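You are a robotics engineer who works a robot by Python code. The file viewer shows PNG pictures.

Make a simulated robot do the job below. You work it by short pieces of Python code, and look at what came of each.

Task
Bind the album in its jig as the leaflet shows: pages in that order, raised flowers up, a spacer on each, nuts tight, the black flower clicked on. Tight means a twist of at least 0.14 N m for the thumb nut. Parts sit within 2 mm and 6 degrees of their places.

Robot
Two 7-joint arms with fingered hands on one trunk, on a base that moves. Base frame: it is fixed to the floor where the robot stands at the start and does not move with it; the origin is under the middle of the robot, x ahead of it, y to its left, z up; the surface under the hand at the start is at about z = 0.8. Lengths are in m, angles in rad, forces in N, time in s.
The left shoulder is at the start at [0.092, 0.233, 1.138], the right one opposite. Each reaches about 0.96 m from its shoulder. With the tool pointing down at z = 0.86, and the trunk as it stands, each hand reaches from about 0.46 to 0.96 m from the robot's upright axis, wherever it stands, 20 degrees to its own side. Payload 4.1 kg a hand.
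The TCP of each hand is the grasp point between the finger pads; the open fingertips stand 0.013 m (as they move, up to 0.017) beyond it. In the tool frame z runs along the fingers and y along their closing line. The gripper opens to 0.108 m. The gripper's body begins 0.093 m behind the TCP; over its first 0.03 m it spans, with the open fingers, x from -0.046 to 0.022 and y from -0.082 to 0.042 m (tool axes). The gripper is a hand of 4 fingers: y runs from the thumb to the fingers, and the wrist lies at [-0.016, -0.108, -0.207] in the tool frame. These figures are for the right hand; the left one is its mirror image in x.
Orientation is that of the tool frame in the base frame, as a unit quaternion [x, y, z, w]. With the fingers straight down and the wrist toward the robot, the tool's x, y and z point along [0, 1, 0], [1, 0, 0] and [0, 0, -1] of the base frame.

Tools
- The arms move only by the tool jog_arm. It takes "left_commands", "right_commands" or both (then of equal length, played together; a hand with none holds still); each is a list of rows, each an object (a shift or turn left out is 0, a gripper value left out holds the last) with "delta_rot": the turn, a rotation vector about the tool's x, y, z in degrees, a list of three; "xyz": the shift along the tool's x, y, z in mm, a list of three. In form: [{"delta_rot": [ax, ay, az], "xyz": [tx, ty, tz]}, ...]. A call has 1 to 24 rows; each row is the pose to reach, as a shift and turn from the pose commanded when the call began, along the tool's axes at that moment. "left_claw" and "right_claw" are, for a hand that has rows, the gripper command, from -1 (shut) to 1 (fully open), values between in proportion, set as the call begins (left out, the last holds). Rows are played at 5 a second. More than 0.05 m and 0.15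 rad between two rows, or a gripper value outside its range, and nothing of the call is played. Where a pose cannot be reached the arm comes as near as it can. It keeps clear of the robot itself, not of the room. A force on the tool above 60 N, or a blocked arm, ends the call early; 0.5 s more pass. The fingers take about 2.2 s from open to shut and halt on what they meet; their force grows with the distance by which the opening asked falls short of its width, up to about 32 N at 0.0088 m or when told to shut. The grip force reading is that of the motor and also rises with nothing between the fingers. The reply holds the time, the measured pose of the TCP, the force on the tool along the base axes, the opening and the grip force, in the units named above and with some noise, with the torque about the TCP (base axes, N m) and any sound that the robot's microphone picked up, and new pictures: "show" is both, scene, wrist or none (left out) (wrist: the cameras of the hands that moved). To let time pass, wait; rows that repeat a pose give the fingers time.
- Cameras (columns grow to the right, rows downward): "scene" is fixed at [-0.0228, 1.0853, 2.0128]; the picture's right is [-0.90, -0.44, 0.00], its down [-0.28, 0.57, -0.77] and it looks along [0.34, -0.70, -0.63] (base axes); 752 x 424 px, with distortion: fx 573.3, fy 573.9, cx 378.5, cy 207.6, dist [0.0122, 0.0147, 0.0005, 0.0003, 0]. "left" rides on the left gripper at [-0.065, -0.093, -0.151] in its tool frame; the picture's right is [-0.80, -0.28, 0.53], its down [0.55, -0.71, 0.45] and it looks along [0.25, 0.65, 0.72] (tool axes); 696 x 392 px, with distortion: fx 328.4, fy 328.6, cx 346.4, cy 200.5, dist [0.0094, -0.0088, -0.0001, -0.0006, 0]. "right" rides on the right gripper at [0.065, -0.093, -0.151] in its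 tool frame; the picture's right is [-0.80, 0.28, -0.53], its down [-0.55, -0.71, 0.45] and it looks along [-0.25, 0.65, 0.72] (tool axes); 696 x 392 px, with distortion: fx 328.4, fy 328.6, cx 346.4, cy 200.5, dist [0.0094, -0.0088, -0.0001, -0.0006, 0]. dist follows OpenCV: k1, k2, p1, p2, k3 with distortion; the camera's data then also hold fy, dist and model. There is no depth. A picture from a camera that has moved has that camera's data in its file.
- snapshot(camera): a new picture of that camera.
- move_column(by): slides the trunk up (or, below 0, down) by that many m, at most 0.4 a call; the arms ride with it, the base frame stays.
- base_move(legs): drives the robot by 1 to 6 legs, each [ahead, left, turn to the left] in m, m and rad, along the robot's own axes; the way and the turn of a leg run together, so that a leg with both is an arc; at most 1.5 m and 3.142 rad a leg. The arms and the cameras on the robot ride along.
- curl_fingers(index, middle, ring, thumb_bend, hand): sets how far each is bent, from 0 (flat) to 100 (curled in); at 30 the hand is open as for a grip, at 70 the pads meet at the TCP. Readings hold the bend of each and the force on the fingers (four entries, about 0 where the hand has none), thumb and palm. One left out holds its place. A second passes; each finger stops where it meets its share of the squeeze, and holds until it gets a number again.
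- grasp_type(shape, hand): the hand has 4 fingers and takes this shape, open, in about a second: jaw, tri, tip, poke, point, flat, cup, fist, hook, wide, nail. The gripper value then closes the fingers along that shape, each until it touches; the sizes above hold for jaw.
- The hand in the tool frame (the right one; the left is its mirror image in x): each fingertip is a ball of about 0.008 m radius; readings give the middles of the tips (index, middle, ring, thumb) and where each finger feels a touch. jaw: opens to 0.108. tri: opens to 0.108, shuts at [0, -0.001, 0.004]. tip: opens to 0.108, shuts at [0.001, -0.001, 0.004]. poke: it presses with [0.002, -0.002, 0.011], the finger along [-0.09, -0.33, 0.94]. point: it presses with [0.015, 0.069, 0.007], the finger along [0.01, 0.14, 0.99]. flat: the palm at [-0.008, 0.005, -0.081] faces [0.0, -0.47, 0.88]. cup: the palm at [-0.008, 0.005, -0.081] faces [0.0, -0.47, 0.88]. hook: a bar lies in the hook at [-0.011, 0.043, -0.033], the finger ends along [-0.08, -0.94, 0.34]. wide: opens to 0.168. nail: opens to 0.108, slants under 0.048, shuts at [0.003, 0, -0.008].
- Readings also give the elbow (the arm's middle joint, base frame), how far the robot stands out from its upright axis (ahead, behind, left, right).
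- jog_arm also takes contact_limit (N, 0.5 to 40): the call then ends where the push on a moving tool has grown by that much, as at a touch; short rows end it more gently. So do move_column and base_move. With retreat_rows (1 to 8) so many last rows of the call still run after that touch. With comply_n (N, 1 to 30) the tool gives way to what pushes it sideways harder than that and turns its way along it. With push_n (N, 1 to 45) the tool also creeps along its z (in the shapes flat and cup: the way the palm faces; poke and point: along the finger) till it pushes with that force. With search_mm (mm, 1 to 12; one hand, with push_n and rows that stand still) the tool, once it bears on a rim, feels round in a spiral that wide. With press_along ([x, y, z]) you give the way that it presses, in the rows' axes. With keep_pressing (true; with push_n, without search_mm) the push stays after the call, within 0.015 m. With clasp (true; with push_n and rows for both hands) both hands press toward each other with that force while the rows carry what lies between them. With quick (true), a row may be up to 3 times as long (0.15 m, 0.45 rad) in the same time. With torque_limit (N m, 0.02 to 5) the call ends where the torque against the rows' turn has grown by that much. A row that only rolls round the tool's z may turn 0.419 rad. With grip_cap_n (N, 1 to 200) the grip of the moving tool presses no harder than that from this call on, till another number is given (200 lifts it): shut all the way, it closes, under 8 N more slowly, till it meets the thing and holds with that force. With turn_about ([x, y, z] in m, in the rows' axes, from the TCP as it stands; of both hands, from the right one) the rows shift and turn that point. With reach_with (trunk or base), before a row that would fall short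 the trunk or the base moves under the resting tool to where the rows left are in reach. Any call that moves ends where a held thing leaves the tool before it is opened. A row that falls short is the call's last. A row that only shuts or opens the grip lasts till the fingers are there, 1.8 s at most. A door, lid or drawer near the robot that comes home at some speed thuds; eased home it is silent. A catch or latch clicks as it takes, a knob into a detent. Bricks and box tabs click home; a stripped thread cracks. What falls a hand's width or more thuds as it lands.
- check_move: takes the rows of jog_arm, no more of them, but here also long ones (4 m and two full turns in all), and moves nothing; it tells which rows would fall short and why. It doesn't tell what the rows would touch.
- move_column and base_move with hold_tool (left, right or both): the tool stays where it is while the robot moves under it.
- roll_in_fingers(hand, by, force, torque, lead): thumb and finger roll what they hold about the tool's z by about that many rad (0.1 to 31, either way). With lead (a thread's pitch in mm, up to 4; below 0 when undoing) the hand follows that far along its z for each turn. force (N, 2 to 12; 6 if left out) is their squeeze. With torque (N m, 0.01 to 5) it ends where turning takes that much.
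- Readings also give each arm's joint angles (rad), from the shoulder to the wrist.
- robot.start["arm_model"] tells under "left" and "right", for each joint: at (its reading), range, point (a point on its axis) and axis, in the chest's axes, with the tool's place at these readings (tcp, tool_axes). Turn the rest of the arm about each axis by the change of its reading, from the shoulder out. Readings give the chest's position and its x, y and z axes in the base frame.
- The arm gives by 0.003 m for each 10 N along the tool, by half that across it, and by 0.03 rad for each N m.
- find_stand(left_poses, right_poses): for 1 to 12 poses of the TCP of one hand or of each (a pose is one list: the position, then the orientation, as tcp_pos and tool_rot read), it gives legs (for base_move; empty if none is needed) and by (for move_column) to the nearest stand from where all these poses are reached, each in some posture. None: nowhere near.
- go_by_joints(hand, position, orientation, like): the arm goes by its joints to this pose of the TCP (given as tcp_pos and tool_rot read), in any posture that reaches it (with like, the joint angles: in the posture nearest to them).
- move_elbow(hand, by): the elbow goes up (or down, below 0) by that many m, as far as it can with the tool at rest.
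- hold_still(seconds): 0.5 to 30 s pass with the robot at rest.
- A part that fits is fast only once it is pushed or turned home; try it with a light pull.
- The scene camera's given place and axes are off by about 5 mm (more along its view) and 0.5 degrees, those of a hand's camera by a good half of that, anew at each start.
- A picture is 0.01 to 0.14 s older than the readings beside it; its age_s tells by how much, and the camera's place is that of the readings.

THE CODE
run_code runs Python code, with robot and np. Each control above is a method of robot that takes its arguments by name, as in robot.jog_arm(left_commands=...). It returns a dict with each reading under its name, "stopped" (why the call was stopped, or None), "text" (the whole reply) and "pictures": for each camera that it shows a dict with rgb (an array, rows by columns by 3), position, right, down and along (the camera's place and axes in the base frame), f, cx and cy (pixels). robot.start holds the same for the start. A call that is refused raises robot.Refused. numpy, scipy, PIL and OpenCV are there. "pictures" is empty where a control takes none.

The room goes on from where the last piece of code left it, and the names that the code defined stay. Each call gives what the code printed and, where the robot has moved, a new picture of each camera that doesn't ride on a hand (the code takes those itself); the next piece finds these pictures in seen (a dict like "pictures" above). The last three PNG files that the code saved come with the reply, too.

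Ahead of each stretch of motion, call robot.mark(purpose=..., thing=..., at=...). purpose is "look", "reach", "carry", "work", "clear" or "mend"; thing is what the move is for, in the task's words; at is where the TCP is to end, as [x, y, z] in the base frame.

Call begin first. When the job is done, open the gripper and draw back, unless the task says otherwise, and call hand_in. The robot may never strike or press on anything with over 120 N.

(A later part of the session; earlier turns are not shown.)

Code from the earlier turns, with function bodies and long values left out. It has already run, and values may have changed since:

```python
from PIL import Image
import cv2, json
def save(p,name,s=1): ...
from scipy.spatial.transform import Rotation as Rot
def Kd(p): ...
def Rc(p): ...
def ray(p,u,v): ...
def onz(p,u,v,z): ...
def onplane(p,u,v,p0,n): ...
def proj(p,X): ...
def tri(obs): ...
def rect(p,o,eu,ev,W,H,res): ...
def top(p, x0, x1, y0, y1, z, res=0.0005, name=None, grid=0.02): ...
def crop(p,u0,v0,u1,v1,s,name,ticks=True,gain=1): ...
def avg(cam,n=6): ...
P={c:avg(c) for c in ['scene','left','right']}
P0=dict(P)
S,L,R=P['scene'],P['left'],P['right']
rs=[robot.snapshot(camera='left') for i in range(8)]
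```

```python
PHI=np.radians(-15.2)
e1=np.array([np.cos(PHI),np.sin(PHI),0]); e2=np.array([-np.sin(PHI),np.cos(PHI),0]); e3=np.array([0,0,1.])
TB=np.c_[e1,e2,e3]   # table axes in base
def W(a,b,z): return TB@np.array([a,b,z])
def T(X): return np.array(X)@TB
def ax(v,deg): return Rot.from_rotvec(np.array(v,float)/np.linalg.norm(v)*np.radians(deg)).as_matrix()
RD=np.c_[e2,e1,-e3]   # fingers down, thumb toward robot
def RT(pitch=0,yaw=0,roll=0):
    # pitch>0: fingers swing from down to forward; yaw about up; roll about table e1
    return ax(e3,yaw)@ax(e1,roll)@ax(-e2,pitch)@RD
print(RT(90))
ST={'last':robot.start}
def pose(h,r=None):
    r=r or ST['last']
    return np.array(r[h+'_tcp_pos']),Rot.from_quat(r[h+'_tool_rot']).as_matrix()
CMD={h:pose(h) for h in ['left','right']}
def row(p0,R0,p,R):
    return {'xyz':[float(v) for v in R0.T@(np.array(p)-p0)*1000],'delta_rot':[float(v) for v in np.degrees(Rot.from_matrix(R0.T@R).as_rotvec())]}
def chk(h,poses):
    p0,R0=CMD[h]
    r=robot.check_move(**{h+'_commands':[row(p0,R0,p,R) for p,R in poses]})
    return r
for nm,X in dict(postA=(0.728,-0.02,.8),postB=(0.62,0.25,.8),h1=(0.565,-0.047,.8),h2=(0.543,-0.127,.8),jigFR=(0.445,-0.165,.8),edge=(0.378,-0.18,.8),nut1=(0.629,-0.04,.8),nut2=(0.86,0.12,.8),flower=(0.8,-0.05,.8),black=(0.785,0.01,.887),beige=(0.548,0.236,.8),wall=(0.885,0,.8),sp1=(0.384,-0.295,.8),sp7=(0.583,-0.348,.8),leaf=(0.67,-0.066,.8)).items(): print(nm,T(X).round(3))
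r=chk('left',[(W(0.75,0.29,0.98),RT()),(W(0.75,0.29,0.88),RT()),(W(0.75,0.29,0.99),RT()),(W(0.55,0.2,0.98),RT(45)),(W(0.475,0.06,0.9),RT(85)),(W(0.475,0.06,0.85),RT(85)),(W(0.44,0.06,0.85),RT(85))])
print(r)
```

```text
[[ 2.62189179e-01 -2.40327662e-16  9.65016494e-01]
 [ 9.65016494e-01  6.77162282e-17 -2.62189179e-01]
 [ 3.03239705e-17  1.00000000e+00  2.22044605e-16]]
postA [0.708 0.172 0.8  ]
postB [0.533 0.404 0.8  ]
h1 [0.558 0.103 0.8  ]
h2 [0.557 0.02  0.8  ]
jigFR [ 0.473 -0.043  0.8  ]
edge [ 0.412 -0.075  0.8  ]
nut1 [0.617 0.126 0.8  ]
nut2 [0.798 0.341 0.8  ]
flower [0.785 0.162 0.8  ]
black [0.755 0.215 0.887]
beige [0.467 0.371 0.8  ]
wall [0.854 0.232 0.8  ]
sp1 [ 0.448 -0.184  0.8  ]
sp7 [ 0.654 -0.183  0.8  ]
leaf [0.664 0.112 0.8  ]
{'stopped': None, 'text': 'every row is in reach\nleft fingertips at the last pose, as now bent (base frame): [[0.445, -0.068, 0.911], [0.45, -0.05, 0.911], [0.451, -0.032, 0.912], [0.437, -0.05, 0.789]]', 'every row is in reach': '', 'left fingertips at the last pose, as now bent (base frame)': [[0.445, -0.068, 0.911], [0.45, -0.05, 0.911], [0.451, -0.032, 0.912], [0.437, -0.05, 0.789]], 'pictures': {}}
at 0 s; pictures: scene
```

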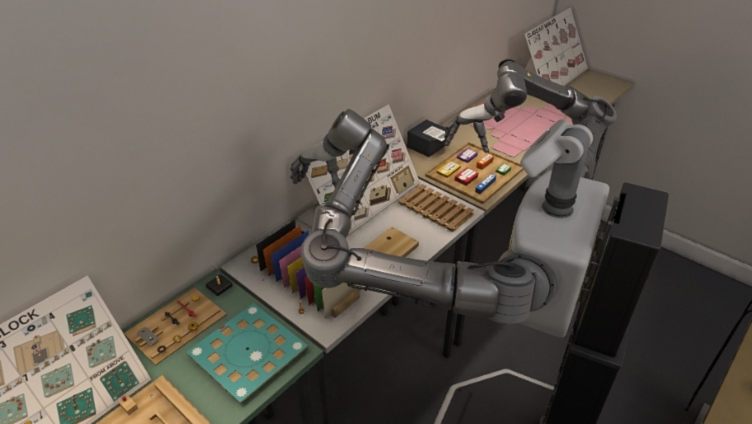

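```python
from scipy.interpolate import CubicSpline, PchipInterpolator
from scipy.spatial.transform import RotationSpline, Slerp
LOG=[]
def upd(r):
    if 'left_tcp_pos' in r: ST['last']=r
    LOG.append({k:v for k,v in r.items() if k not in('pictures',)})
    return r
def eul(R):
    # (pitch,yaw,roll) with R=RT(pitch,yaw,roll)
    M=TB.T@R@RD.T@TB
    y,r,p=Rot.from_matrix(M).as_euler('ZXY',degrees=True)
    return np.round([-p,y,r],2)
def rep(h,r=None):
    r=r or ST['last']; p,R=pose(h,r)
    print(h,'t',r['t'],'T',T(p).round(4),'pyr',eul(R),'F',T(r[h+'_contact_force']).round(1),'M',T(r[h+'_moment']).round(2),'gap',r[h+'_finger_gap'],'ff',r[h+'_finger_force'],r[h+'_finger forces'],'stop',r['stopped'])
    ex={k:v for k,v in r.items() if k not in robot.start and k!='pictures'}
    if ex: print('  extra',ex)
def path(p0,R0,wps,v=0.035,w=0.11,n=None,ease=True):
    ps=[p0]+[np.array(x[0],float) for x in wps]; Rs=[R0]+[x[1] for x in wps]
    d=[max(np.linalg.norm(ps[i+1]-ps[i])/v,Rot.from_matrix(Rs[i].T@Rs[i+1]).magnitude()/w,1e-3) for i in range(len(wps))]
    s=np.r_[0,np.cumsum(d)]
    f=PchipInterpolator(s,np.array([T(p) for p in ps])); sl=Slerp(s,Rot.from_matrix(np.array(Rs)))
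    ss=np.linspace(0,s[-1],400); pp=f(ss)@TB.T; rr=sl(ss)
    ds=np.maximum(np.linalg.norm(np.diff(pp,axis=0),axis=1)/v,(rr[:-1].inv()*rr[1:]).magnitude()/w)+1e-9
    cs=np.r_[0,np.cumsum(ds)]
    if n is None: n=max(1,int(np.ceil(cs[-1]+(1 if ease and cs[-1]>1 else 0))))
    wt=np.ones(n)
    if ease and n>=3: wt[0]=0.55; wt[-1]=0.45
    t=np.interp(np.cumsum(wt)/wt.sum()*cs[-1],cs,ss); t=np.clip(t,0,s[-1])
    return [(TB@f(x),sl(x).as_matrix()) for x in t]
def claw(gap): return float(np.clip(gap/0.108*2-1,-1,1))
def go(left=None,right=None,lc=None,rc=None,v=0.035,w=0.11,n=None,show=None,hold=0,quiet=False,**kw):
    hs={h:x for h,x in (('left',left),('right',right)) if x is not None}
    P0_={h:pose(h) for h in hs}
    if n is None: n=max(len(path(*P0_[h],hs[h],v,w)) for h in hs)
    pl={h:path(*P0_[h],hs[h],v,w,n) for h in hs}
    for h in pl: pl[h]+= [pl[h][-1]]*hold
    N=n+hold; k=int(np.ceil(N/24)); base=dict(P0_); i0=0
    for j in range(k):
        i1=int(round(N*(j+1)/k)); a={}
        for h in hs:
            a[h+'_commands']=[row(*base[h],p,R) for p,R in pl[h][i0:i1]]; base[h]=pl[h][i1-1]
        if j==0:
            if lc is not None: a['left_claw']=lc
            if rc is not None: a['right_claw']=rc
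        if show and j==k-1: a['show']=show
        r=upd(robot.jog_arm(**a,**kw)); i0=i1
        if r['stopped']: break
    if not quiet:
        for h in hs: rep(h)
    return r
def rel(h,ds,drot=None,c=None,quiet=False,**kw):
    # rows given as table-frame shifts (m) from the commanded pose
    p,R=pose(h); rows=[]
    for i,d in enumerate(ds):
        x={'xyz':[float(v) for v in R.T@TB@np.array(d,float)*1000]}
        if drot is not None: x['delta_rot']=[float(v) for v in R.T@TB@np.array(drot[i],float)]
        rows.append(x)
    a={h+'_commands':rows}
    if c is not None: a[h+'_claw']=c
    r=upd(robot.jog_arm(**a,**kw))
    if not quiet: rep(h)
    return r
PICS=[]
def shot(cam,n=3):
    p=avg(cam,n); p['cam']=cam; p['rd']={k:v for k,v in ST['last'].items() if k not in('pictures','text','arm_model')}; p['id']=len(PICS); PICS.append(p); return p
for c in ['scene','left','right']:
    p=P0[c]; p['cam']=c; p['rd']={k:v for k,v in robot.start.items() if k not in('pictures','text','arm_model')}; p['id']=len(PICS); PICS.append(p)
robot.mark(purpose='reach',thing='post',at=list(W(0.708,0.172,0.84)))
r=upd(robot.grasp_type(shape='tip',hand='left')); rep('left'); print(r['left_fingertips'],r['left_bend'])
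r=go(left=[(W(0.690,0.165,0.95),RT())],lc=claw(0.035))
print(r['text'])
p=shot('left'); save(p,'a.png',2)
```

```text
left t 0.9 T [0.6497 0.185  1.0867] pyr [-0.08 15.2   0.08] F [0.5 1.7 0.6] M [ 0.02 -0.   -0.01] gap 0.1037 ff 0.0 [0.0, 0.1, 0.0, 0.0, 0.0, 0.0] stop None
[[-0.0009, 0.0593, 0.0033], [0.0105, -0.0048, -0.046], [0.0274, -0.0081, -0.0569], [0.0068, -0.0612, 0.0022]] [31.0, 90.0, 94.0, 31.0]
left t 3.2 T [0.6896 0.1645 0.9504] pyr [ 0.18  0.09 -0.14] F [-0.4 -0.5 -0.3] M [-0.    0.01 -0.03] gap 0.035 ff 0.0 [0.0, 0.0, 0.0, 0.0, 0.0, 0.1] stop None
  extra {"left joints allow a turn about the tool's z of": [1.92, -2.094]}
t: 3.2
left_tcp_pos: [0.7086, -0.0221, 0.9504]
left_tool_rot: [0.794, 0.608, 0.0, 0.002]
left_contact_force: [-0.5, -0.4, -0.3]
left_moment: [0.0, 0.01, -0.03]
left_finger_gap: 0.035
left_finger_force: 0.0
left_shape: tip
left_bend: [57.0, 93.0, 95.0, 56.0]
left_finger forces: [0.0, 0.0, 0.0, 0.0, 0.0, 0.1]
left_fingertips: [[-0.0002, 0.025, 0.0038], [0.0087, -0.0039, -0.0515], [0.0268, -0.0081, -0.0609], [0.002, -0.0253, 0.0031]]
left_joint angles: [1.312, 0.553, -1.077, 1.73, 0.845, -1.433, 1.117]
left_elbow: [0.4595, 0.3234, 1.0749]
right_tcp_pos: [0.3922, -0.4038, 1.0448]
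right_tool_rot: [0.707, 0.707, 0.0, -0.001]
right_contact_force: [0.1, -0.7, -0.3]
right_moment: [0.03, 0.04, 0.02]
right_finger_gap: 0.1075
right_finger_force: 0.0
right_shape: jaw
right_bend: [30.0, 30.0, 30.0, 30.0]
right_finger forces: [0.0, 0.0, 0.0, 0.0, 0.0, 0.0]
right_fingertips: [[0.0094, 0.0606, 0.0046], [-0.0103, 0.062, 0.0046], [-0.0285, 0.0625, 0.0002], [-0.0071, -0.0612, 0.0019]]
right_joint angles: [-0.258, 1.515, 0.81, 2.234, -1.606, 1.496, -2.576]
right_elbow: [0.0609, -0.6238, 1.1207]
left joints allow a turn about the tool's z of: [1.92, -2.094]
trunk travel left (down, up): [-0.625, 0.315]
robot x, y, heading: [-0.0, 0.0009, -0.005]
stands out: [0.758, 0.289, 0.388, 0.695]
chest position: [0.0027, -0.0018, 1.1169]
chest axes: [[1.0, 0.0, -0.0033], [0.0, 1.0, 0.0018], [0.0033, -0.0018, 1.0]]
at 3 s; pictures: scene, a.png
```

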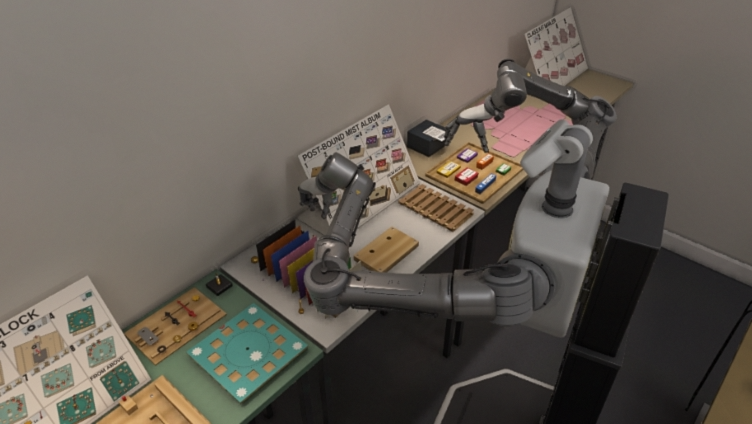

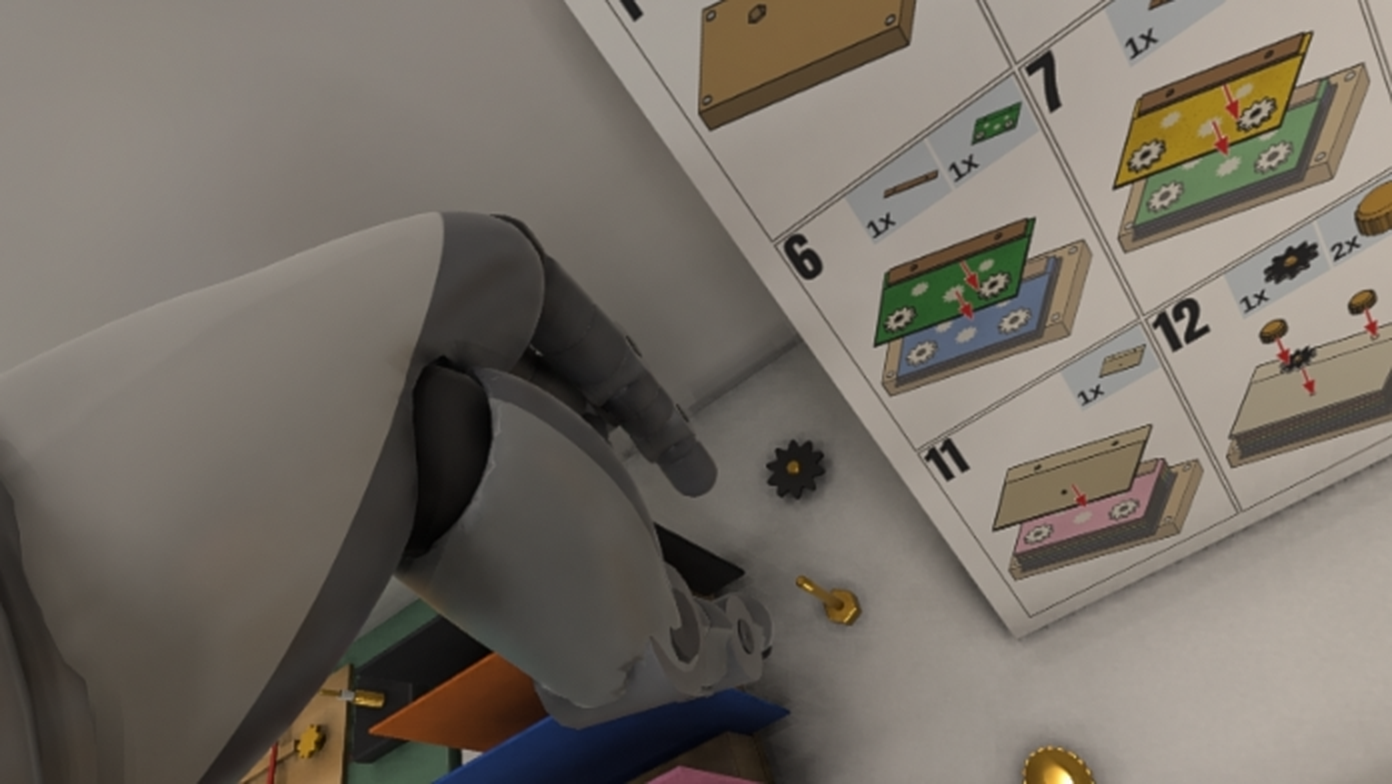

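```python
L1=PICS[-1]
a=crop(L1,370,210,450,325,8,None,gain=1.3); b=crop(P0['left'],430,205,510,320,8,None,gain=1.3)
Image.fromarray(np.hstack([a,b])).save('a.png')
S1=shot('scene'); crop(S1,240,100,480,330,6,'b.png',gain=1.3)
```

```text
at 3 s; pictures: a.png, b.png
```

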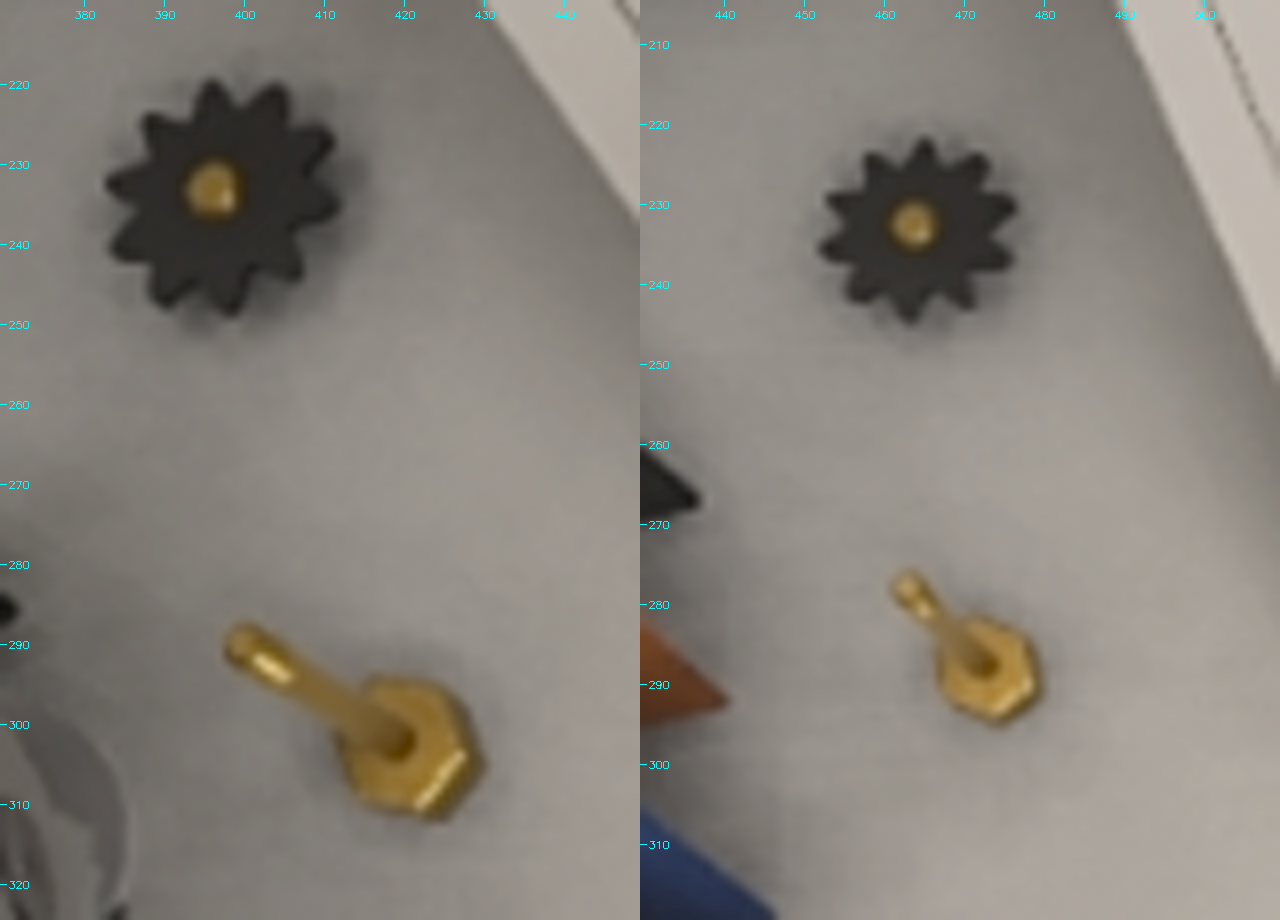

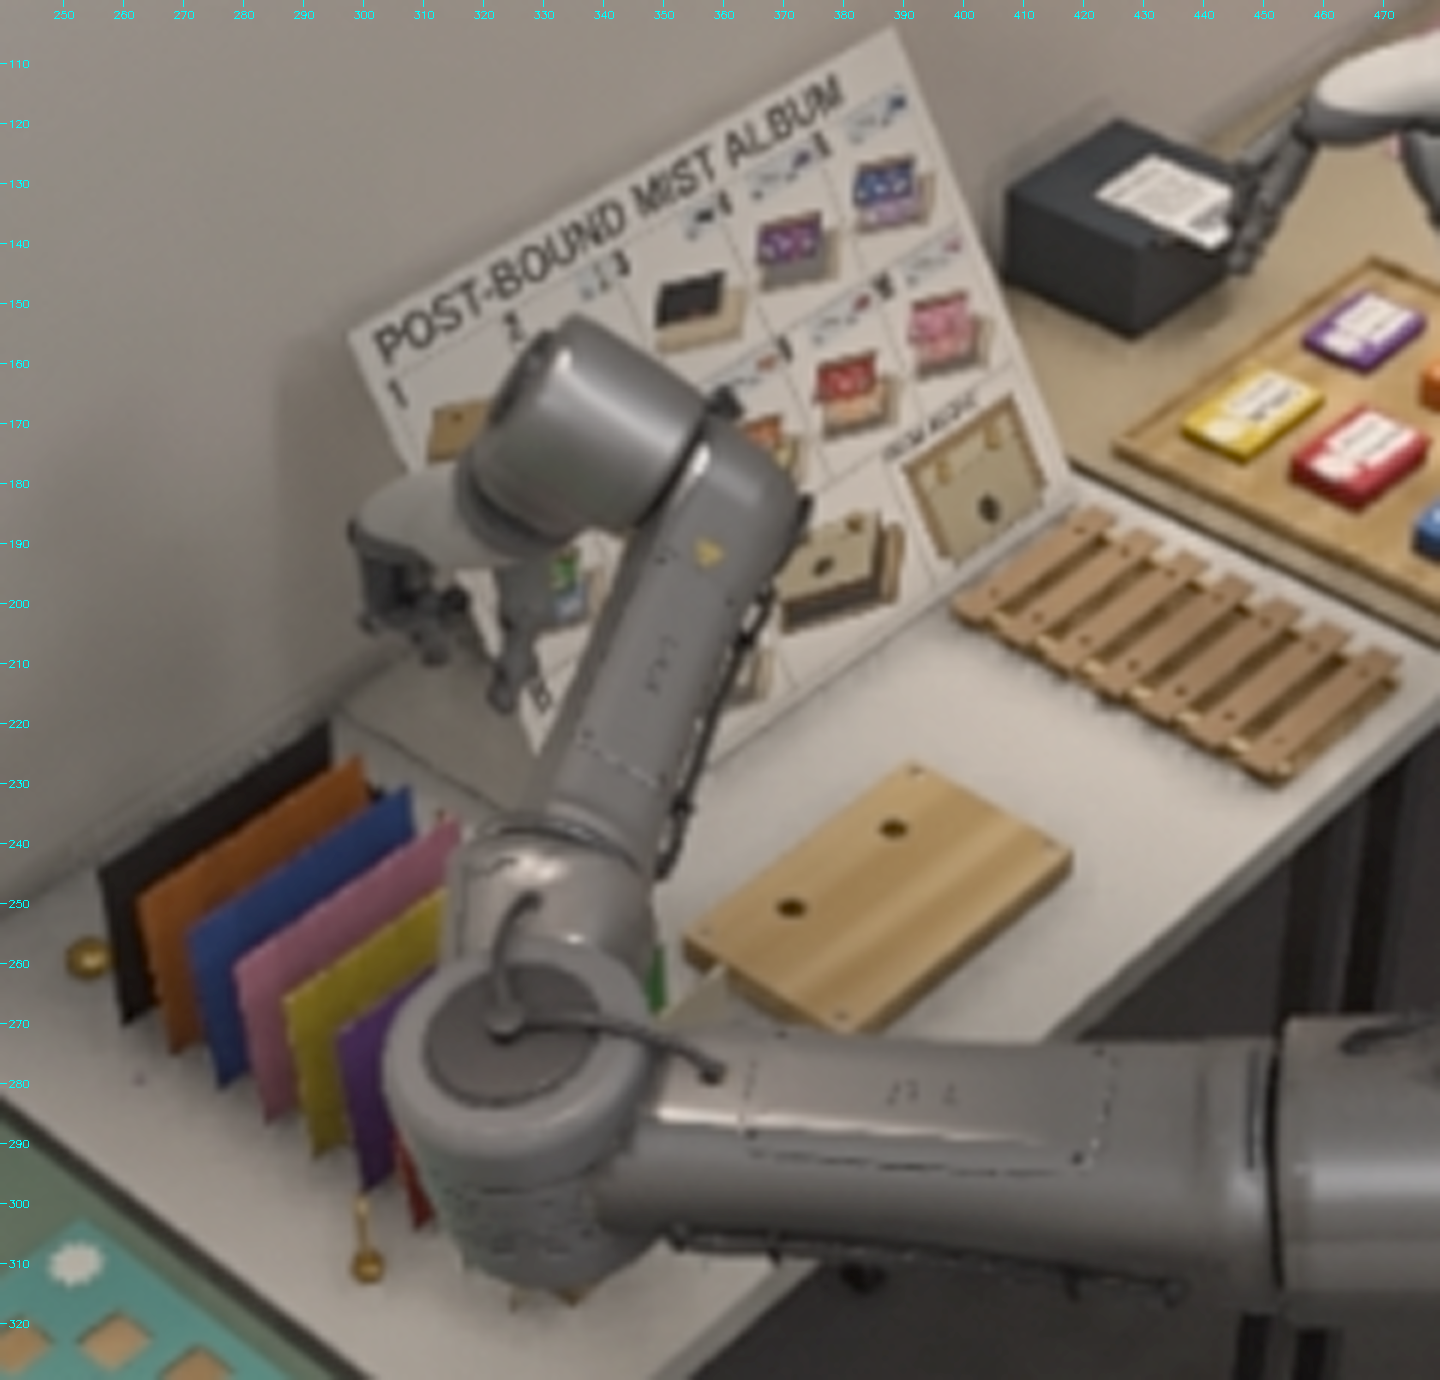

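```python
from scipy.optimize import least_squares
CAL={c:np.zeros(6) for c in ['left','right','scene']}
def cor(p,c=None,e=None):
    c=CAL[p['cam']] if c is None else c
    if e is not None: c=c+e
    R=Rc(p); q=dict(p)
    q['position']=np.array(p['position'])+R.T@c[:3]
    R2=Rot.from_rotvec(c[3:]).as_matrix()@R
    q['right'],q['down'],q['along']=R2
    return q
OBS=[]  # (pic id, name, u, v, sigma)
def ob(p,name,u,v,s=0.4):
    global OBS
    OBS=[o for o in OBS if not(o[0]==p['id'] and o[1]==name)]+[(p['id'],name,float(u),float(v),s)]
S0,L0,R0=P0['scene'],P0['left'],P0['right']
TL=tri([(L0,426,57),(S1,297,154.5)]);TR=tri([(S0,388,103.5),(R0,491.5,84.5)]);BL=tri([(L0,535,313),(R0,116,25),(L1,509,319)]);BR=tri([(R0,326,237),(S0,419,181)])
for x in (TL,TR,BL,BR): print(T(x[0]).round(4),x[1])
lo=TL[0]; lu=-e2; lv=BL[0]-TL[0]; lv-=lu*(lv@lu); lv/=np.linalg.norm(lv); print(T(lv))
ims=[rect(q,lo-0.01*lu-0.01*lv,lu,lv,620,400,0.0007) for q in (L0,L1,R0,S1)]
Image.fromarray(np.vstack([np.hstack(ims[:2]),np.hstack(ims[2:])])).save('a.png')
for nm,u0,v0,u1,v1 in [('flower',463.7,232.5,396,233.2),('ptop',462.8,277.6,399.8,290),('pbase',472.5,287.3,419,301.8)]:
    X,e=tri([(L0,u0,v0),(L1,u1,v1)]); print(nm,T(X).round(4),e)
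```

```text
[0.8333 0.1129 1.0438] [array([2.3, 8.1]), array([-0.9, -2.2])]
[ 0.8139 -0.2955  1.0567] [array([ 0.4, -2.8]), array([-8.1,  2.6])]
[0.6631 0.1113 0.8124] [array([1.3, 0.2]), array([-1.6, -0.1]), array([-2. , -2.3])]
[ 0.6771 -0.303   0.785 ] [array([-2.7,  3. ]), array([-1.1, -1.3])]
[-5.92567010e-01  1.55248159e-17 -8.05521160e-01]
flower [0.7809 0.1607 0.8113] [array([-0.3,  0.2]), array([ 0.3, -0.4])]
ptop [0.7083 0.1706 0.8492] [array([-0.2,  0.3]), array([ 0.2, -0.5])]
pbase [0.7061 0.1693 0.8124] [array([-0.1,  0.2]), array([ 0.1, -0.4])]
at 3 s; pictures: a.png
```

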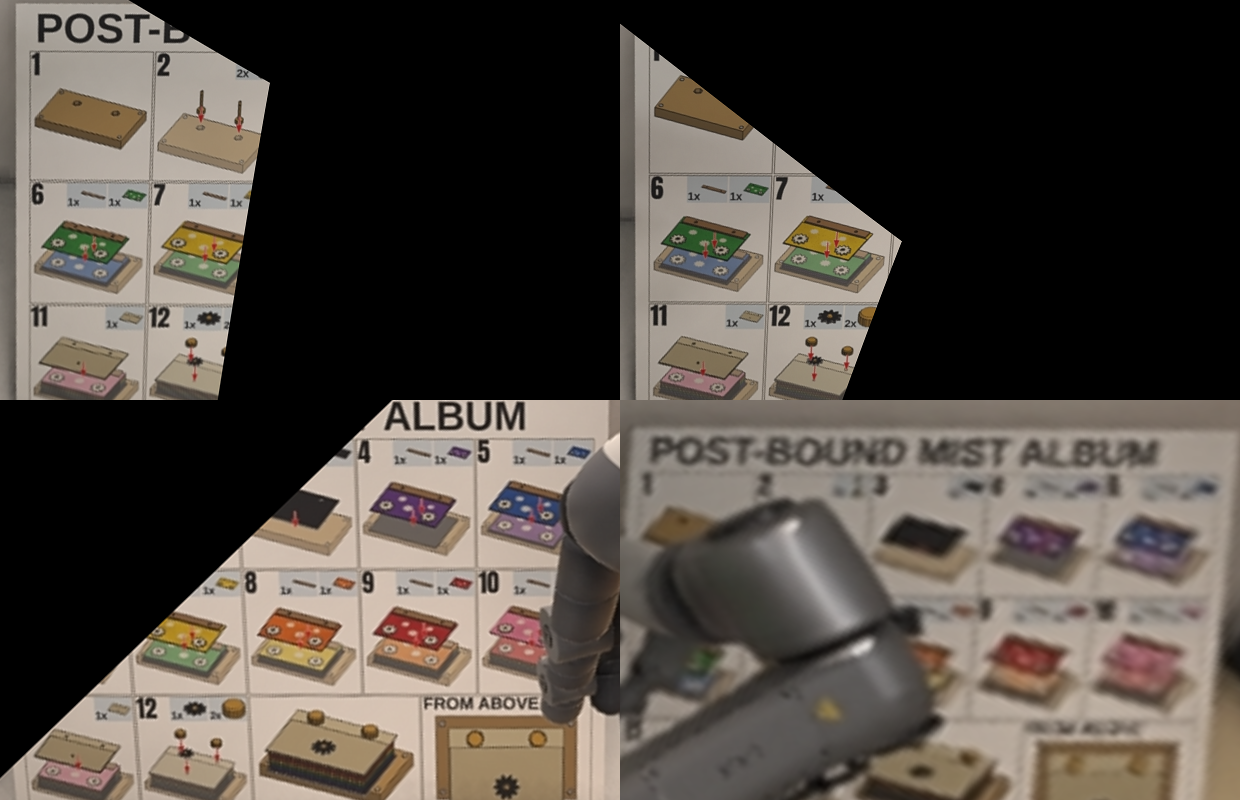

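```python
LF=dict(o=lo.copy(),u=lu.copy(),v=lv.copy())
FEAT={}  # name -> (pic id,u,v)
def gray(im): return cv2.cvtColor(im,cv2.COLOR_RGB2GRAY)
def inside(p,X,m=6):
    uv=proj(p,X); h,w=p['rgb'].shape[:2]
    return ((uv[:,0]>m)&(uv[:,0]<w-m)&(uv[:,1]>m)&(uv[:,1]<h-m)).all()
def match(pr,X,pn,eu,ev,half=0.012,srch=0.012,res=0.0005,blur=1.0,Xn=None):
    Xn=X if Xn is None else Xn
    n=int(half/res); m=int(srch/res)
    cs=[X+half*(i*eu+j*ev) for i in(-1,1) for j in(-1,1)]
    if not inside(pr,cs,1) or not inside(pn,[Xn],8): return None
    t=rect(pr,X-n*res*(eu+ev),eu,ev,2*n+1,2*n+1,res); s=rect(pn,Xn-(n+m)*res*(eu+ev),eu,ev,2*(n+m)+1,2*(n+m)+1,res)
    t=cv2.GaussianBlur(t.astype(np.float32),(0,0),blur); s=cv2.GaussianBlur(s.astype(np.float32),(0,0),blur)
    c=cv2.matchTemplate(s,t,cv2.TM_CCOEFF_NORMED); j,i=np.unravel_index(c.argmax(),c.shape)
    if i in(0,c.shape[1]-1) or j in(0,c.shape[0]-1): return None
    di=0.5*(c[j,i-1]-c[j,i+1])/(c[j,i-1]-2*c[j,i]+c[j,i+1]); dj=0.5*(c[j-1,i]-c[j+1,i])/(c[j-1,i]-2*c[j,i]+c[j+1,i])
    Y=Xn+res*((i+di-m)*eu+(j+dj-m)*ev)
    if not inside(pn,[Y+half*(i*eu+j*ev) for i in(-1,1) for j in(-1,1)],0): return None
    return proj(pn,Y)[0],c.max(),Y
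def addfeat(p,mask_fn=None):
    q=cor(p); res=0.0007; im=rect(q,LF['o'],LF['u'],LF['v'],600,420,res); g=gray(im)
    msk=cv2.erode((g>5).astype(np.uint8),np.ones((41,41)))
    if mask_fn: mask_fn(msk)
    n=np.cross(LF['u'],LF['v'])
    for nm,(pid,u,v) in FEAT.items():
        X=onplane(cor(PICS[pid]),u,v,LF['o'],n)-LF['o']; cv2.circle(msk,(int(X@LF['u']/res),int(X@LF['v']/res)),30,0,-1)
    pts=cv2.goodFeaturesToTrack(cv2.GaussianBlur(g,(0,0),1.5),60,0.08,32,mask=msk,blockSize=15)
    for x,y in pts[:,0]:
        X=LF['o']+res*(x*LF['u']+y*LF['v']); u,v=proj(q,X)[0]; nm='lf%d'%len(FEAT); FEAT[nm]=(p['id'],u,v); ob(p,nm,u,v,0.2)
def leafmatch(p,srch=0.012,thr=0.9):
    q=cor(p); n=np.cross(LF['u'],LF['v']); k=0
    for nm,(pid,u,v) in FEAT.items():
        if pid==p['id']: continue
        pr=cor(PICS[pid]); X=onplane(pr,u,v,LF['o'],n)
        sc=p['cam']=='scene'
        m=match(pr,X,q,LF['u'],LF['v'],half=0.02 if sc else 0.012,srch=srch,blur=4 if sc else 1.5)
        if m and m[1]>thr: ob(p,nm,*m[0],0.3); k+=1
    return k
addfeat(L1); addfeat(L0)
def mf(m): m[:,510:]=0
addfeat(R0,mf)
print(len(FEAT),[leafmatch(p,0.03,0.88) for p in (L0,L1,R0,S1)])
ob(L0,'flower',463.7,232.5,.3);ob(L1,'flower',396,233.2,.3)
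ob(L0,'speck',532,388,.5);ob(R0,'speck',47.5,22,.5)
PTS={}; PE={}
TIPOBS=[]  # (cam, tool point, u, v, sigma)
MOUNT={}
for h,p in (('left',L0),('right',R0)):
    tp,tR=pose(h,robot.start); print(h,tR.T@(p['position']-tp),(Rc(p)@tR).round(3))
EXTRA=[]
def BA(verbose=True,use=None):
    from collections import Counter
    from scipy.sparse import lil_matrix
    obs=[o for o in OBS if use is None or o[0] in use]
    cnt=Counter(o[1] for o in obs); obs=[o for o in obs if cnt[o[1]]>=2]
    names=sorted({o[1] for o in obs}); pids=sorted({o[0] for o in obs if PICS[o[0]]['cam']!='scene'})
    X0=np.array([PTS[n] if n in PTS else tri([(cor(PICS[o[0]]),o[2],o[3]) for o in obs if o[1]==n])[0] for n in names])
    ni={n:i for i,n in enumerate(names)}; lfi=[ni[n] for n in names if n.startswith('lf')]
    n0=np.cross(LF['u'],LF['v']); cams=['left','right','scene']
    byp={}
    for o in obs: byp.setdefault(o[0],[]).append(o)
    arr={pid:(np.array([ni[o[1]] for o in l]),np.array([o[2:4] for o in l]),np.array([o[4] for o in l])) for pid,l in byp.items()}
    def unpack(x): return {c:x[6*i:6*i+6] for i,c in enumerate(cams)},x[18:21],{p:x[21+6*i:27+6*i] for i,p in enumerate(pids)},x[21+6*len(pids):].reshape(-1,3)
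    def f(x,det=False):
        C,pl,E,X=unpack(x); r=[]; D={}
        for pid,(ii,uv,s) in arr.items():
            p=PICS[pid]; e=proj(cor(p,C[p['cam']],E.get(pid)),X[ii])-uv; D[pid]=e; r.append((e/s[:,None]).ravel())
        for c in cams: r.append(C[c]/(np.r_[.005,.005,.008,[.009]*3] if c=='scene' else np.r_[.003,.003,.004,[.005]*3]))
        for p in pids: r.append(E[p]/np.r_[[.0003]*3,[.0008]*3])
        d=X[lfi]-LF['o']; r.append((d@n0-pl[0]-pl[1]*(d@LF['u'])-pl[2]*(d@LF['v']))/0.0002)
        for fn in EXTRA: r.append(np.atleast_1d(fn(C,{n:X[i] for n,i in ni.items()})))
        return D if det else np.concatenate(r)
    x0=np.r_[np.concatenate([CAL[c] for c in cams]),0,0,0,np.zeros(6*len(pids)),X0.ravel()]
    s=least_squares(f,x0,loss='soft_l1',f_scale=1.5,x_scale=0.001,max_nfev=40)
    C,pl,E,X=unpack(s.x)
    for c in cams: CAL[c]=C[c].copy()
    PE.update(E); PTS.update({n:X[i].copy() for n,i in ni.items()})
    u=LF['u']+pl[1]*n0; v=LF['v']+pl[2]*n0; u/=np.linalg.norm(u); v-=u*(u@v); v/=np.linalg.norm(v); LF.update(o=LF['o']+pl[0]*n0,u=u,v=v)
    cov=np.linalg.pinv(s.jac.T@s.jac); sd=np.sqrt(np.diag(cov)); D=f(s.x,True)
    if verbose:
        for i,c in enumerate(cams): print(c,(CAL[c][:3]*1000).round(2),np.degrees(CAL[c][3:]).round(3),'sd',(sd[6*i:6*i+3]*1000).round(2),np.degrees(sd[6*i+3:6*i+6]).round(3))
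        print({pid:(len(e),round(float(np.sqrt((e**2).mean())),2)) for pid,e in D.items()})
        print('leaf',T(LF['o']).round(4),T(LF['u']).round(4),T(LF['v']).round(4))
        for n in names:
            if not n.startswith('lf'): print(n,T(PTS[n]).round(4),(sd[21+6*len(pids)+3*ni[n]:][:3]*1000).round(1))
    return D
D=BA()
print([leafmatch(p,0.006,0.9) for p in (L0,L1,R0,S1)]); D=BA()
```

```text
71 [20, 2, 9, 25]
left [-0.06648574 -0.09381426 -0.15146165] [[-0.797 -0.285  0.532]
 [ 0.55  -0.705  0.447]
 [ 0.248  0.65   0.719]]
right [ 0.06391441 -0.09411441 -0.15147678] [[-0.799  0.284 -0.531]
 [-0.549 -0.705  0.449]
 [-0.247  0.65   0.719]]
left [ 2.29  1.07 11.51] [ 0.311 -0.14   0.239] sd [2.67 2.39 4.19] [0.271 0.255 0.275]
right [-3.4   3.2   4.04] [ 0.238  0.639 -1.108] sd [3.21 3.15 3.78] [0.298 0.37  0.553]
scene [-0.11 -3.11  2.71] [-0.303 -0.103  0.852] sd [4.73 5.33 7.47] [0.181 0.163 0.409]
{3: (24, 0.1), 1: (23, 0.36), 2: (36, 0.36), 4: (25, 0.46)}
leaf [0.8217 0.1129 1.0523] [ 0.0126 -0.9999 -0.0093] [-5.573e-01  7.000e-04 -8.303e-01]
flower [0.781  0.1615 0.8071] [4.4 2.6 6.4]
speck [0.598  0.1413 0.808 ] [3.2 2.5 5. ]
[20, 2, 9, 27]
left [-1.1   2.08  4.48] [-0.169  0.136  0.248] sd [2.33 2.14 3.18] [0.192 0.214 0.217]
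right [ 2.1   4.62 -4.92] [0.197 0.052 0.01 ] sd [2.43 3.21 3.16] [0.279 0.217 0.21 ]
scene [-0.77 -2.32 -0.53] [-0.558 -0.207  0.105] sd [4.62 4.76 5.84] [0.158 0.154 0.232]
{3: (24, 0.03), 1: (25, 0.09), 2: (37, 0.06), 4: (28, 0.11)}
leaf [0.8131 0.1128 1.0581] [-0.0039 -1.      0.0018] [-5.009e-01  4.000e-04 -8.655e-01]
flower [0.7846 0.1644 0.8073] [3.5 2.4 5.2]
speck [0.5982 0.1444 0.7963] [2.4 2.2 3.8]
at 3 s; pictures: none, as the robot has not moved
```

```python
def C_(p): return cor(p,None,PE.get(p['id']))
def circ3(X,r,n,k=40):
    n=np.array(n,float);n/=np.linalg.norm(n);u=np.cross(n,[0.3,0.5,0.8]);u/=np.linalg.norm(u);v=np.cross(n,u)
    t=np.linspace(0,2*np.pi,k); return np.array(X)+r*(np.outer(np.cos(t),u)+np.outer(np.sin(t),v))
def over(p,box,s,lines,name=None,gain=1.3,q=None):
    im=crop(p,*box,s,None,gain=gain); q=q or C_(p)
    for l in lines:
        col=(0,255,0)
        if isinstance(l,tuple): l,col=l
        uv=(proj(q,l)-[box[0],box[1]]+0.5)*s-0.5
        if len(uv)==1: cv2.drawMarker(im,tuple(int(round(x)) for x in uv[0]),col,cv2.MARKER_CROSS,8,1)
        else: cv2.polylines(im,[np.round(uv*16).astype(np.int32)],False,col,1,cv2.LINE_AA,4)
    if name: Image.fromarray(im).save(name)
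    return im
def balls(p,h=None,idx=(0,1,2,3)):
    h=h or p['cam']; tp,tR=pose(h,p['rd']); out=[]
    for i in idx:
        X=tp+tR@np.array(p['rd'][h+'_fingertips'][i]); out.append(circ3(X,0.008,X-p['position']))
    return out
tp,tR=pose('left',L1['rd']); print(tR.T@(L1['position']-tp),(Rc(L1)@tR).round(3))
a=over(L1,(300,190,400,340),6,balls(L1,idx=(0,3)))
b=over(L0,(280,130,380,280),6,balls(L0))
c=over(R0,(320,130,420,280),6,balls(R0))
Image.fromarray(np.hstack([a,b,c])).save('a.png')
def ttop(p,a0,a1,b0,b1,z,res=0.0002,name=None,grid=0.01,lines=(),gain=1.3,q=None):
    q=q or C_(p); Wd=int(round((b1-b0)/res));H=int(round((a1-a0)/res))
    im=rect(q,W(a1,b1,z),-e2,-e1,Wd,H,res); im=(255*(im/255.)**(1/gain)).astype(np.uint8)
    if grid:
        for x in np.arange(np.ceil(a0/grid)*grid,a1,grid):
            v=int(round((a1-x)/res)); cv2.line(im,(0,v),(8,v),(0,255,255),1); cv2.putText(im,'%d'%round(x*1000),(10,v+4),0,0.38,(0,255,255),1)
            for y in np.arange(np.ceil(b0/grid)*grid,b1,grid): cv2.circle(im,(int(round((b1-y)/res)),v),1,(0,255,255),-1)
        for y in np.arange(np.ceil(b0/grid)*grid,b1,grid):
            u=int(round((b1-y)/res)); cv2.line(im,(u,0),(u,8),(0,255,255),1); cv2.putText(im,'%d'%round(y*1000),(u-12,20),0,0.35,(0,255,255),1)
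    for l in lines:
        col=(0,255,0)
        if isinstance(l,tuple): l,col=l
        l=np.atleast_2d(l); o=np.array(q['position']); Y=T(o+(l-o)*((z-o[2])/(l[:,2]-o[2]))[:,None]); uv=np.c_[(b1-Y[:,1])/res,(a1-Y[:,0])/res]
        if len(uv)==1: cv2.drawMarker(im,tuple(int(round(x)) for x in uv[0]),col,cv2.MARKER_CROSS,8,1)
        else: cv2.polylines(im,[np.round(uv*16).astype(np.int32)],False,col,1,cv2.LINE_AA,4)
    if name: Image.fromarray(im).save(name)
    return im
for nm,u0,v0,u1,v1 in [('ptop',462.8,277.6,399.8,290),('pbase',472.5,287.3,419,301.8)]:
    X,e=tri([(C_(L0),u0,v0),(C_(L1),u1,v1)]); print(nm,T(X).round(4),e)
print(T(tri([(C_(L0),535,313),(C_(R0),116,25),(C_(L1),509,319)])[0]))
Image.fromarray(np.hstack([ttop(L1,.69,.73,.155,.195,.808,0.00008,grid=.005),ttop(L0,.69,.73,.155,.195,.808,0.00008,grid=.005)])).save('b.png')
ttop(R0,.46,.63,-.06,.16,.815,0.00018,'c.png')
```

```text
[-0.06675538 -0.09346222 -0.15003567] [[-0.798 -0.282  0.534]
 [ 0.549 -0.707  0.447]
 [ 0.251  0.649  0.718]]
ptop [0.7118 0.1744 0.844 ] [array([-0.1,  0.2]), array([ 0.1, -0.3])]
pbase [0.7101 0.1732 0.8061] [array([-0.1,  0.1]), array([ 0.1, -0.2])]
[0.66675358 0.115082   0.80326969]
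at 3 s; pictures: a.png, b.png, c.png
```

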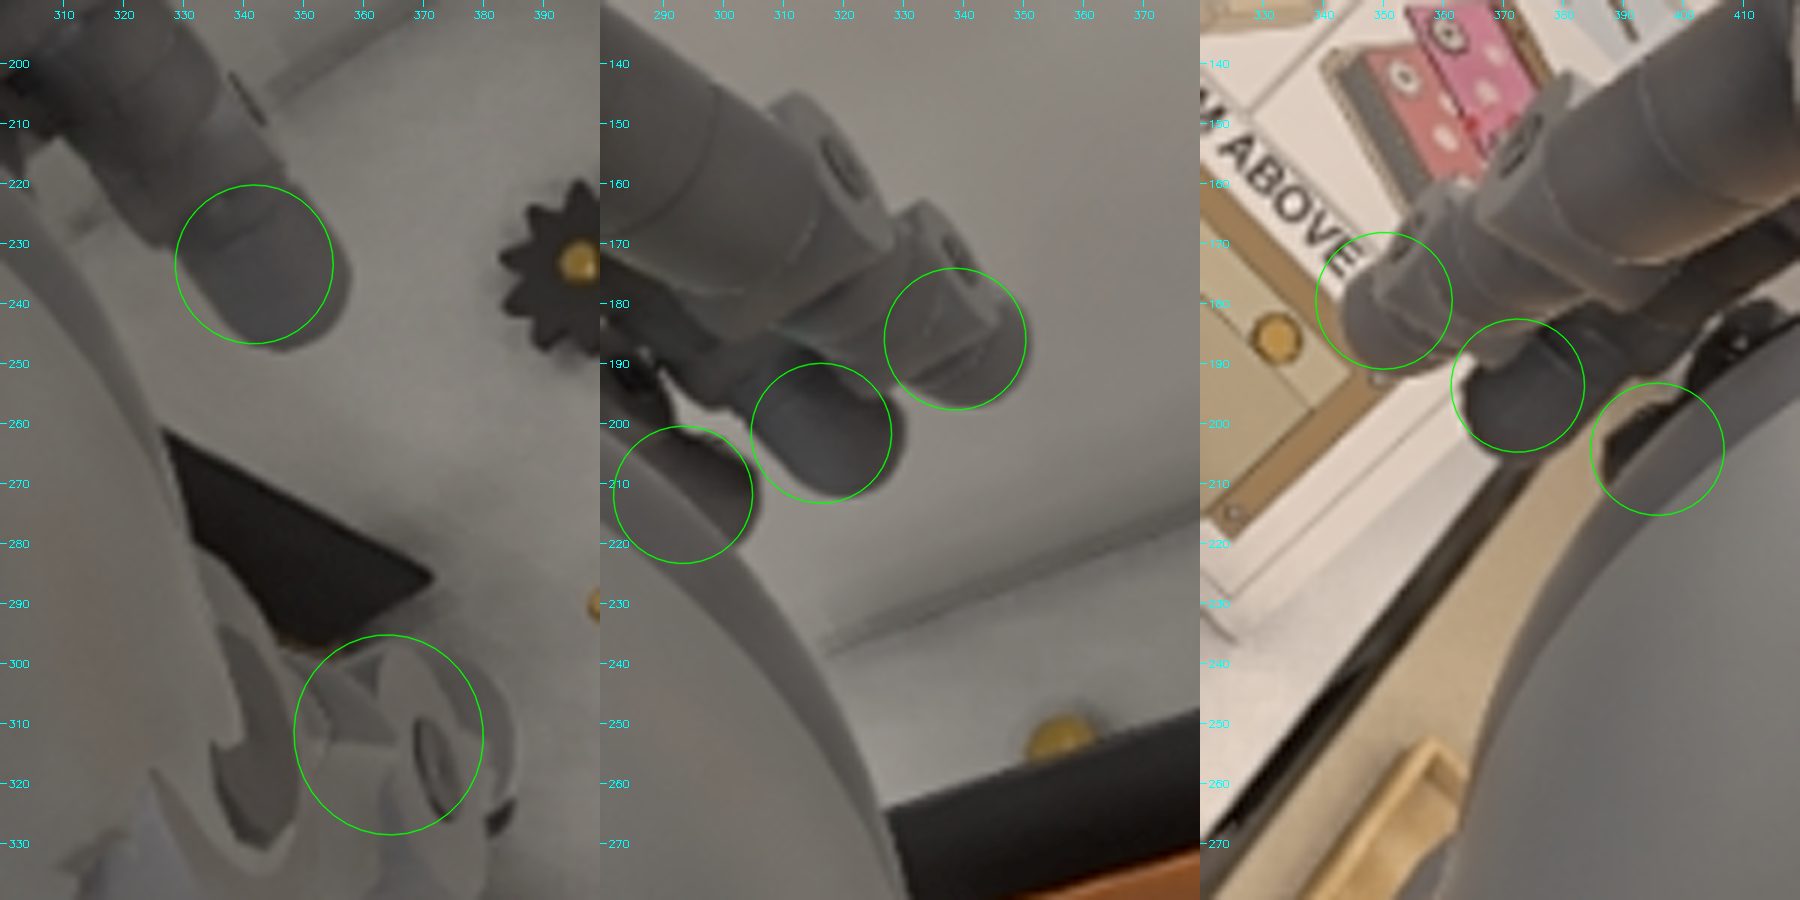

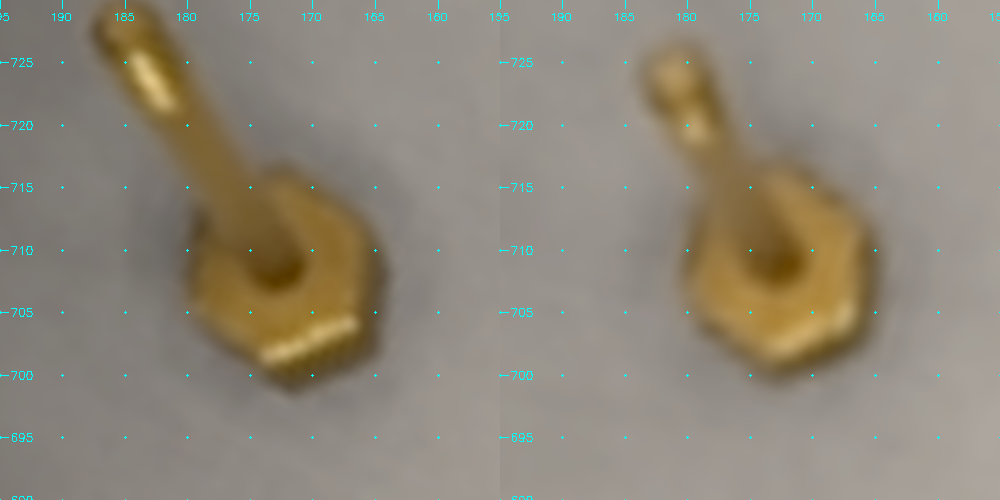

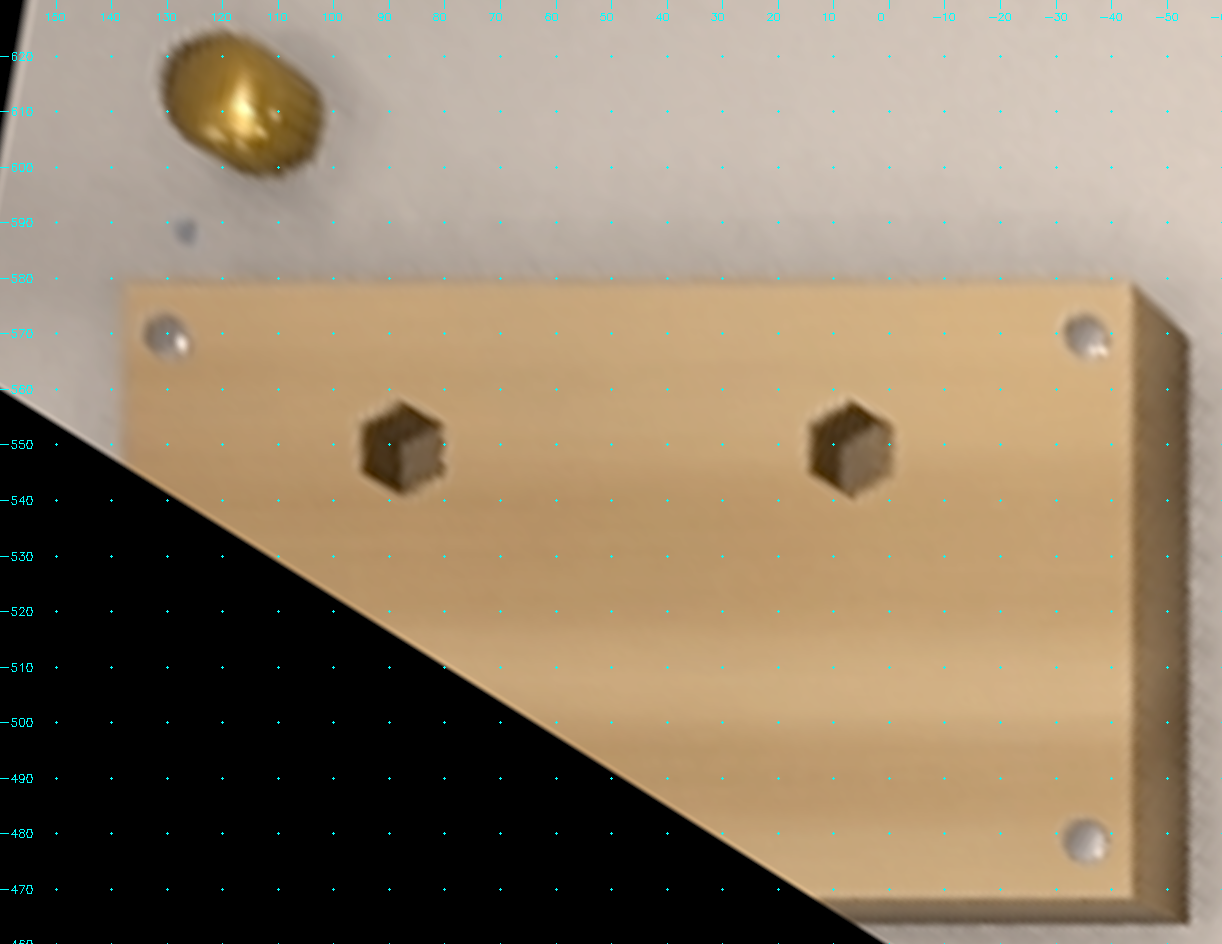

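```python
print('black',T(tri([(C_(S0),294,220),(C_(L0),406,240)])[0]),'orange',T(tri([(C_(S0),299,225),(C_(L0),409,264)])[0]),'blue',T(tri([(C_(S1),307,230.5),(C_(L0),416,294.5)])[0]),'blue bot',T(tri([(C_(L1),395,356),(C_(L0),446.5,319)])[0]))
r=go(left=[(W(0.7095,0.172,0.885),RT(0,-7)),(W(0.7095,0.172,0.842),RT(0,-7))],v=0.02)
L2=shot('left'); print(leafmatch(L2)); 
over(L2,(250,180,450,380),5,balls(L2,idx=(0,3)),'a.png'); save(L2,'b.png',2)
```

```text
black [0.74572183 0.21093915 0.91172643] orange [0.71956469 0.21422418 0.90820889] blue [0.68614291 0.21360809 0.90542308] blue bot [0.68076962 0.2162163  0.79870175]
left t 5.2 T [0.7066 0.1724 0.8426] pyr [-0.32 -6.82 -0.06] F [-0.  -0.2  0.2] M [-0.02  0.04 -0.01] gap 0.035 ff 0.1 [0.0, 0.1, 0.0, 0.1, 0.1, 0.0] stop None
  extra {"left joints allow a turn about the tool's z of": [1.571, -1.92]}
5
at 5 s; pictures: scene, a.png, b.png
```

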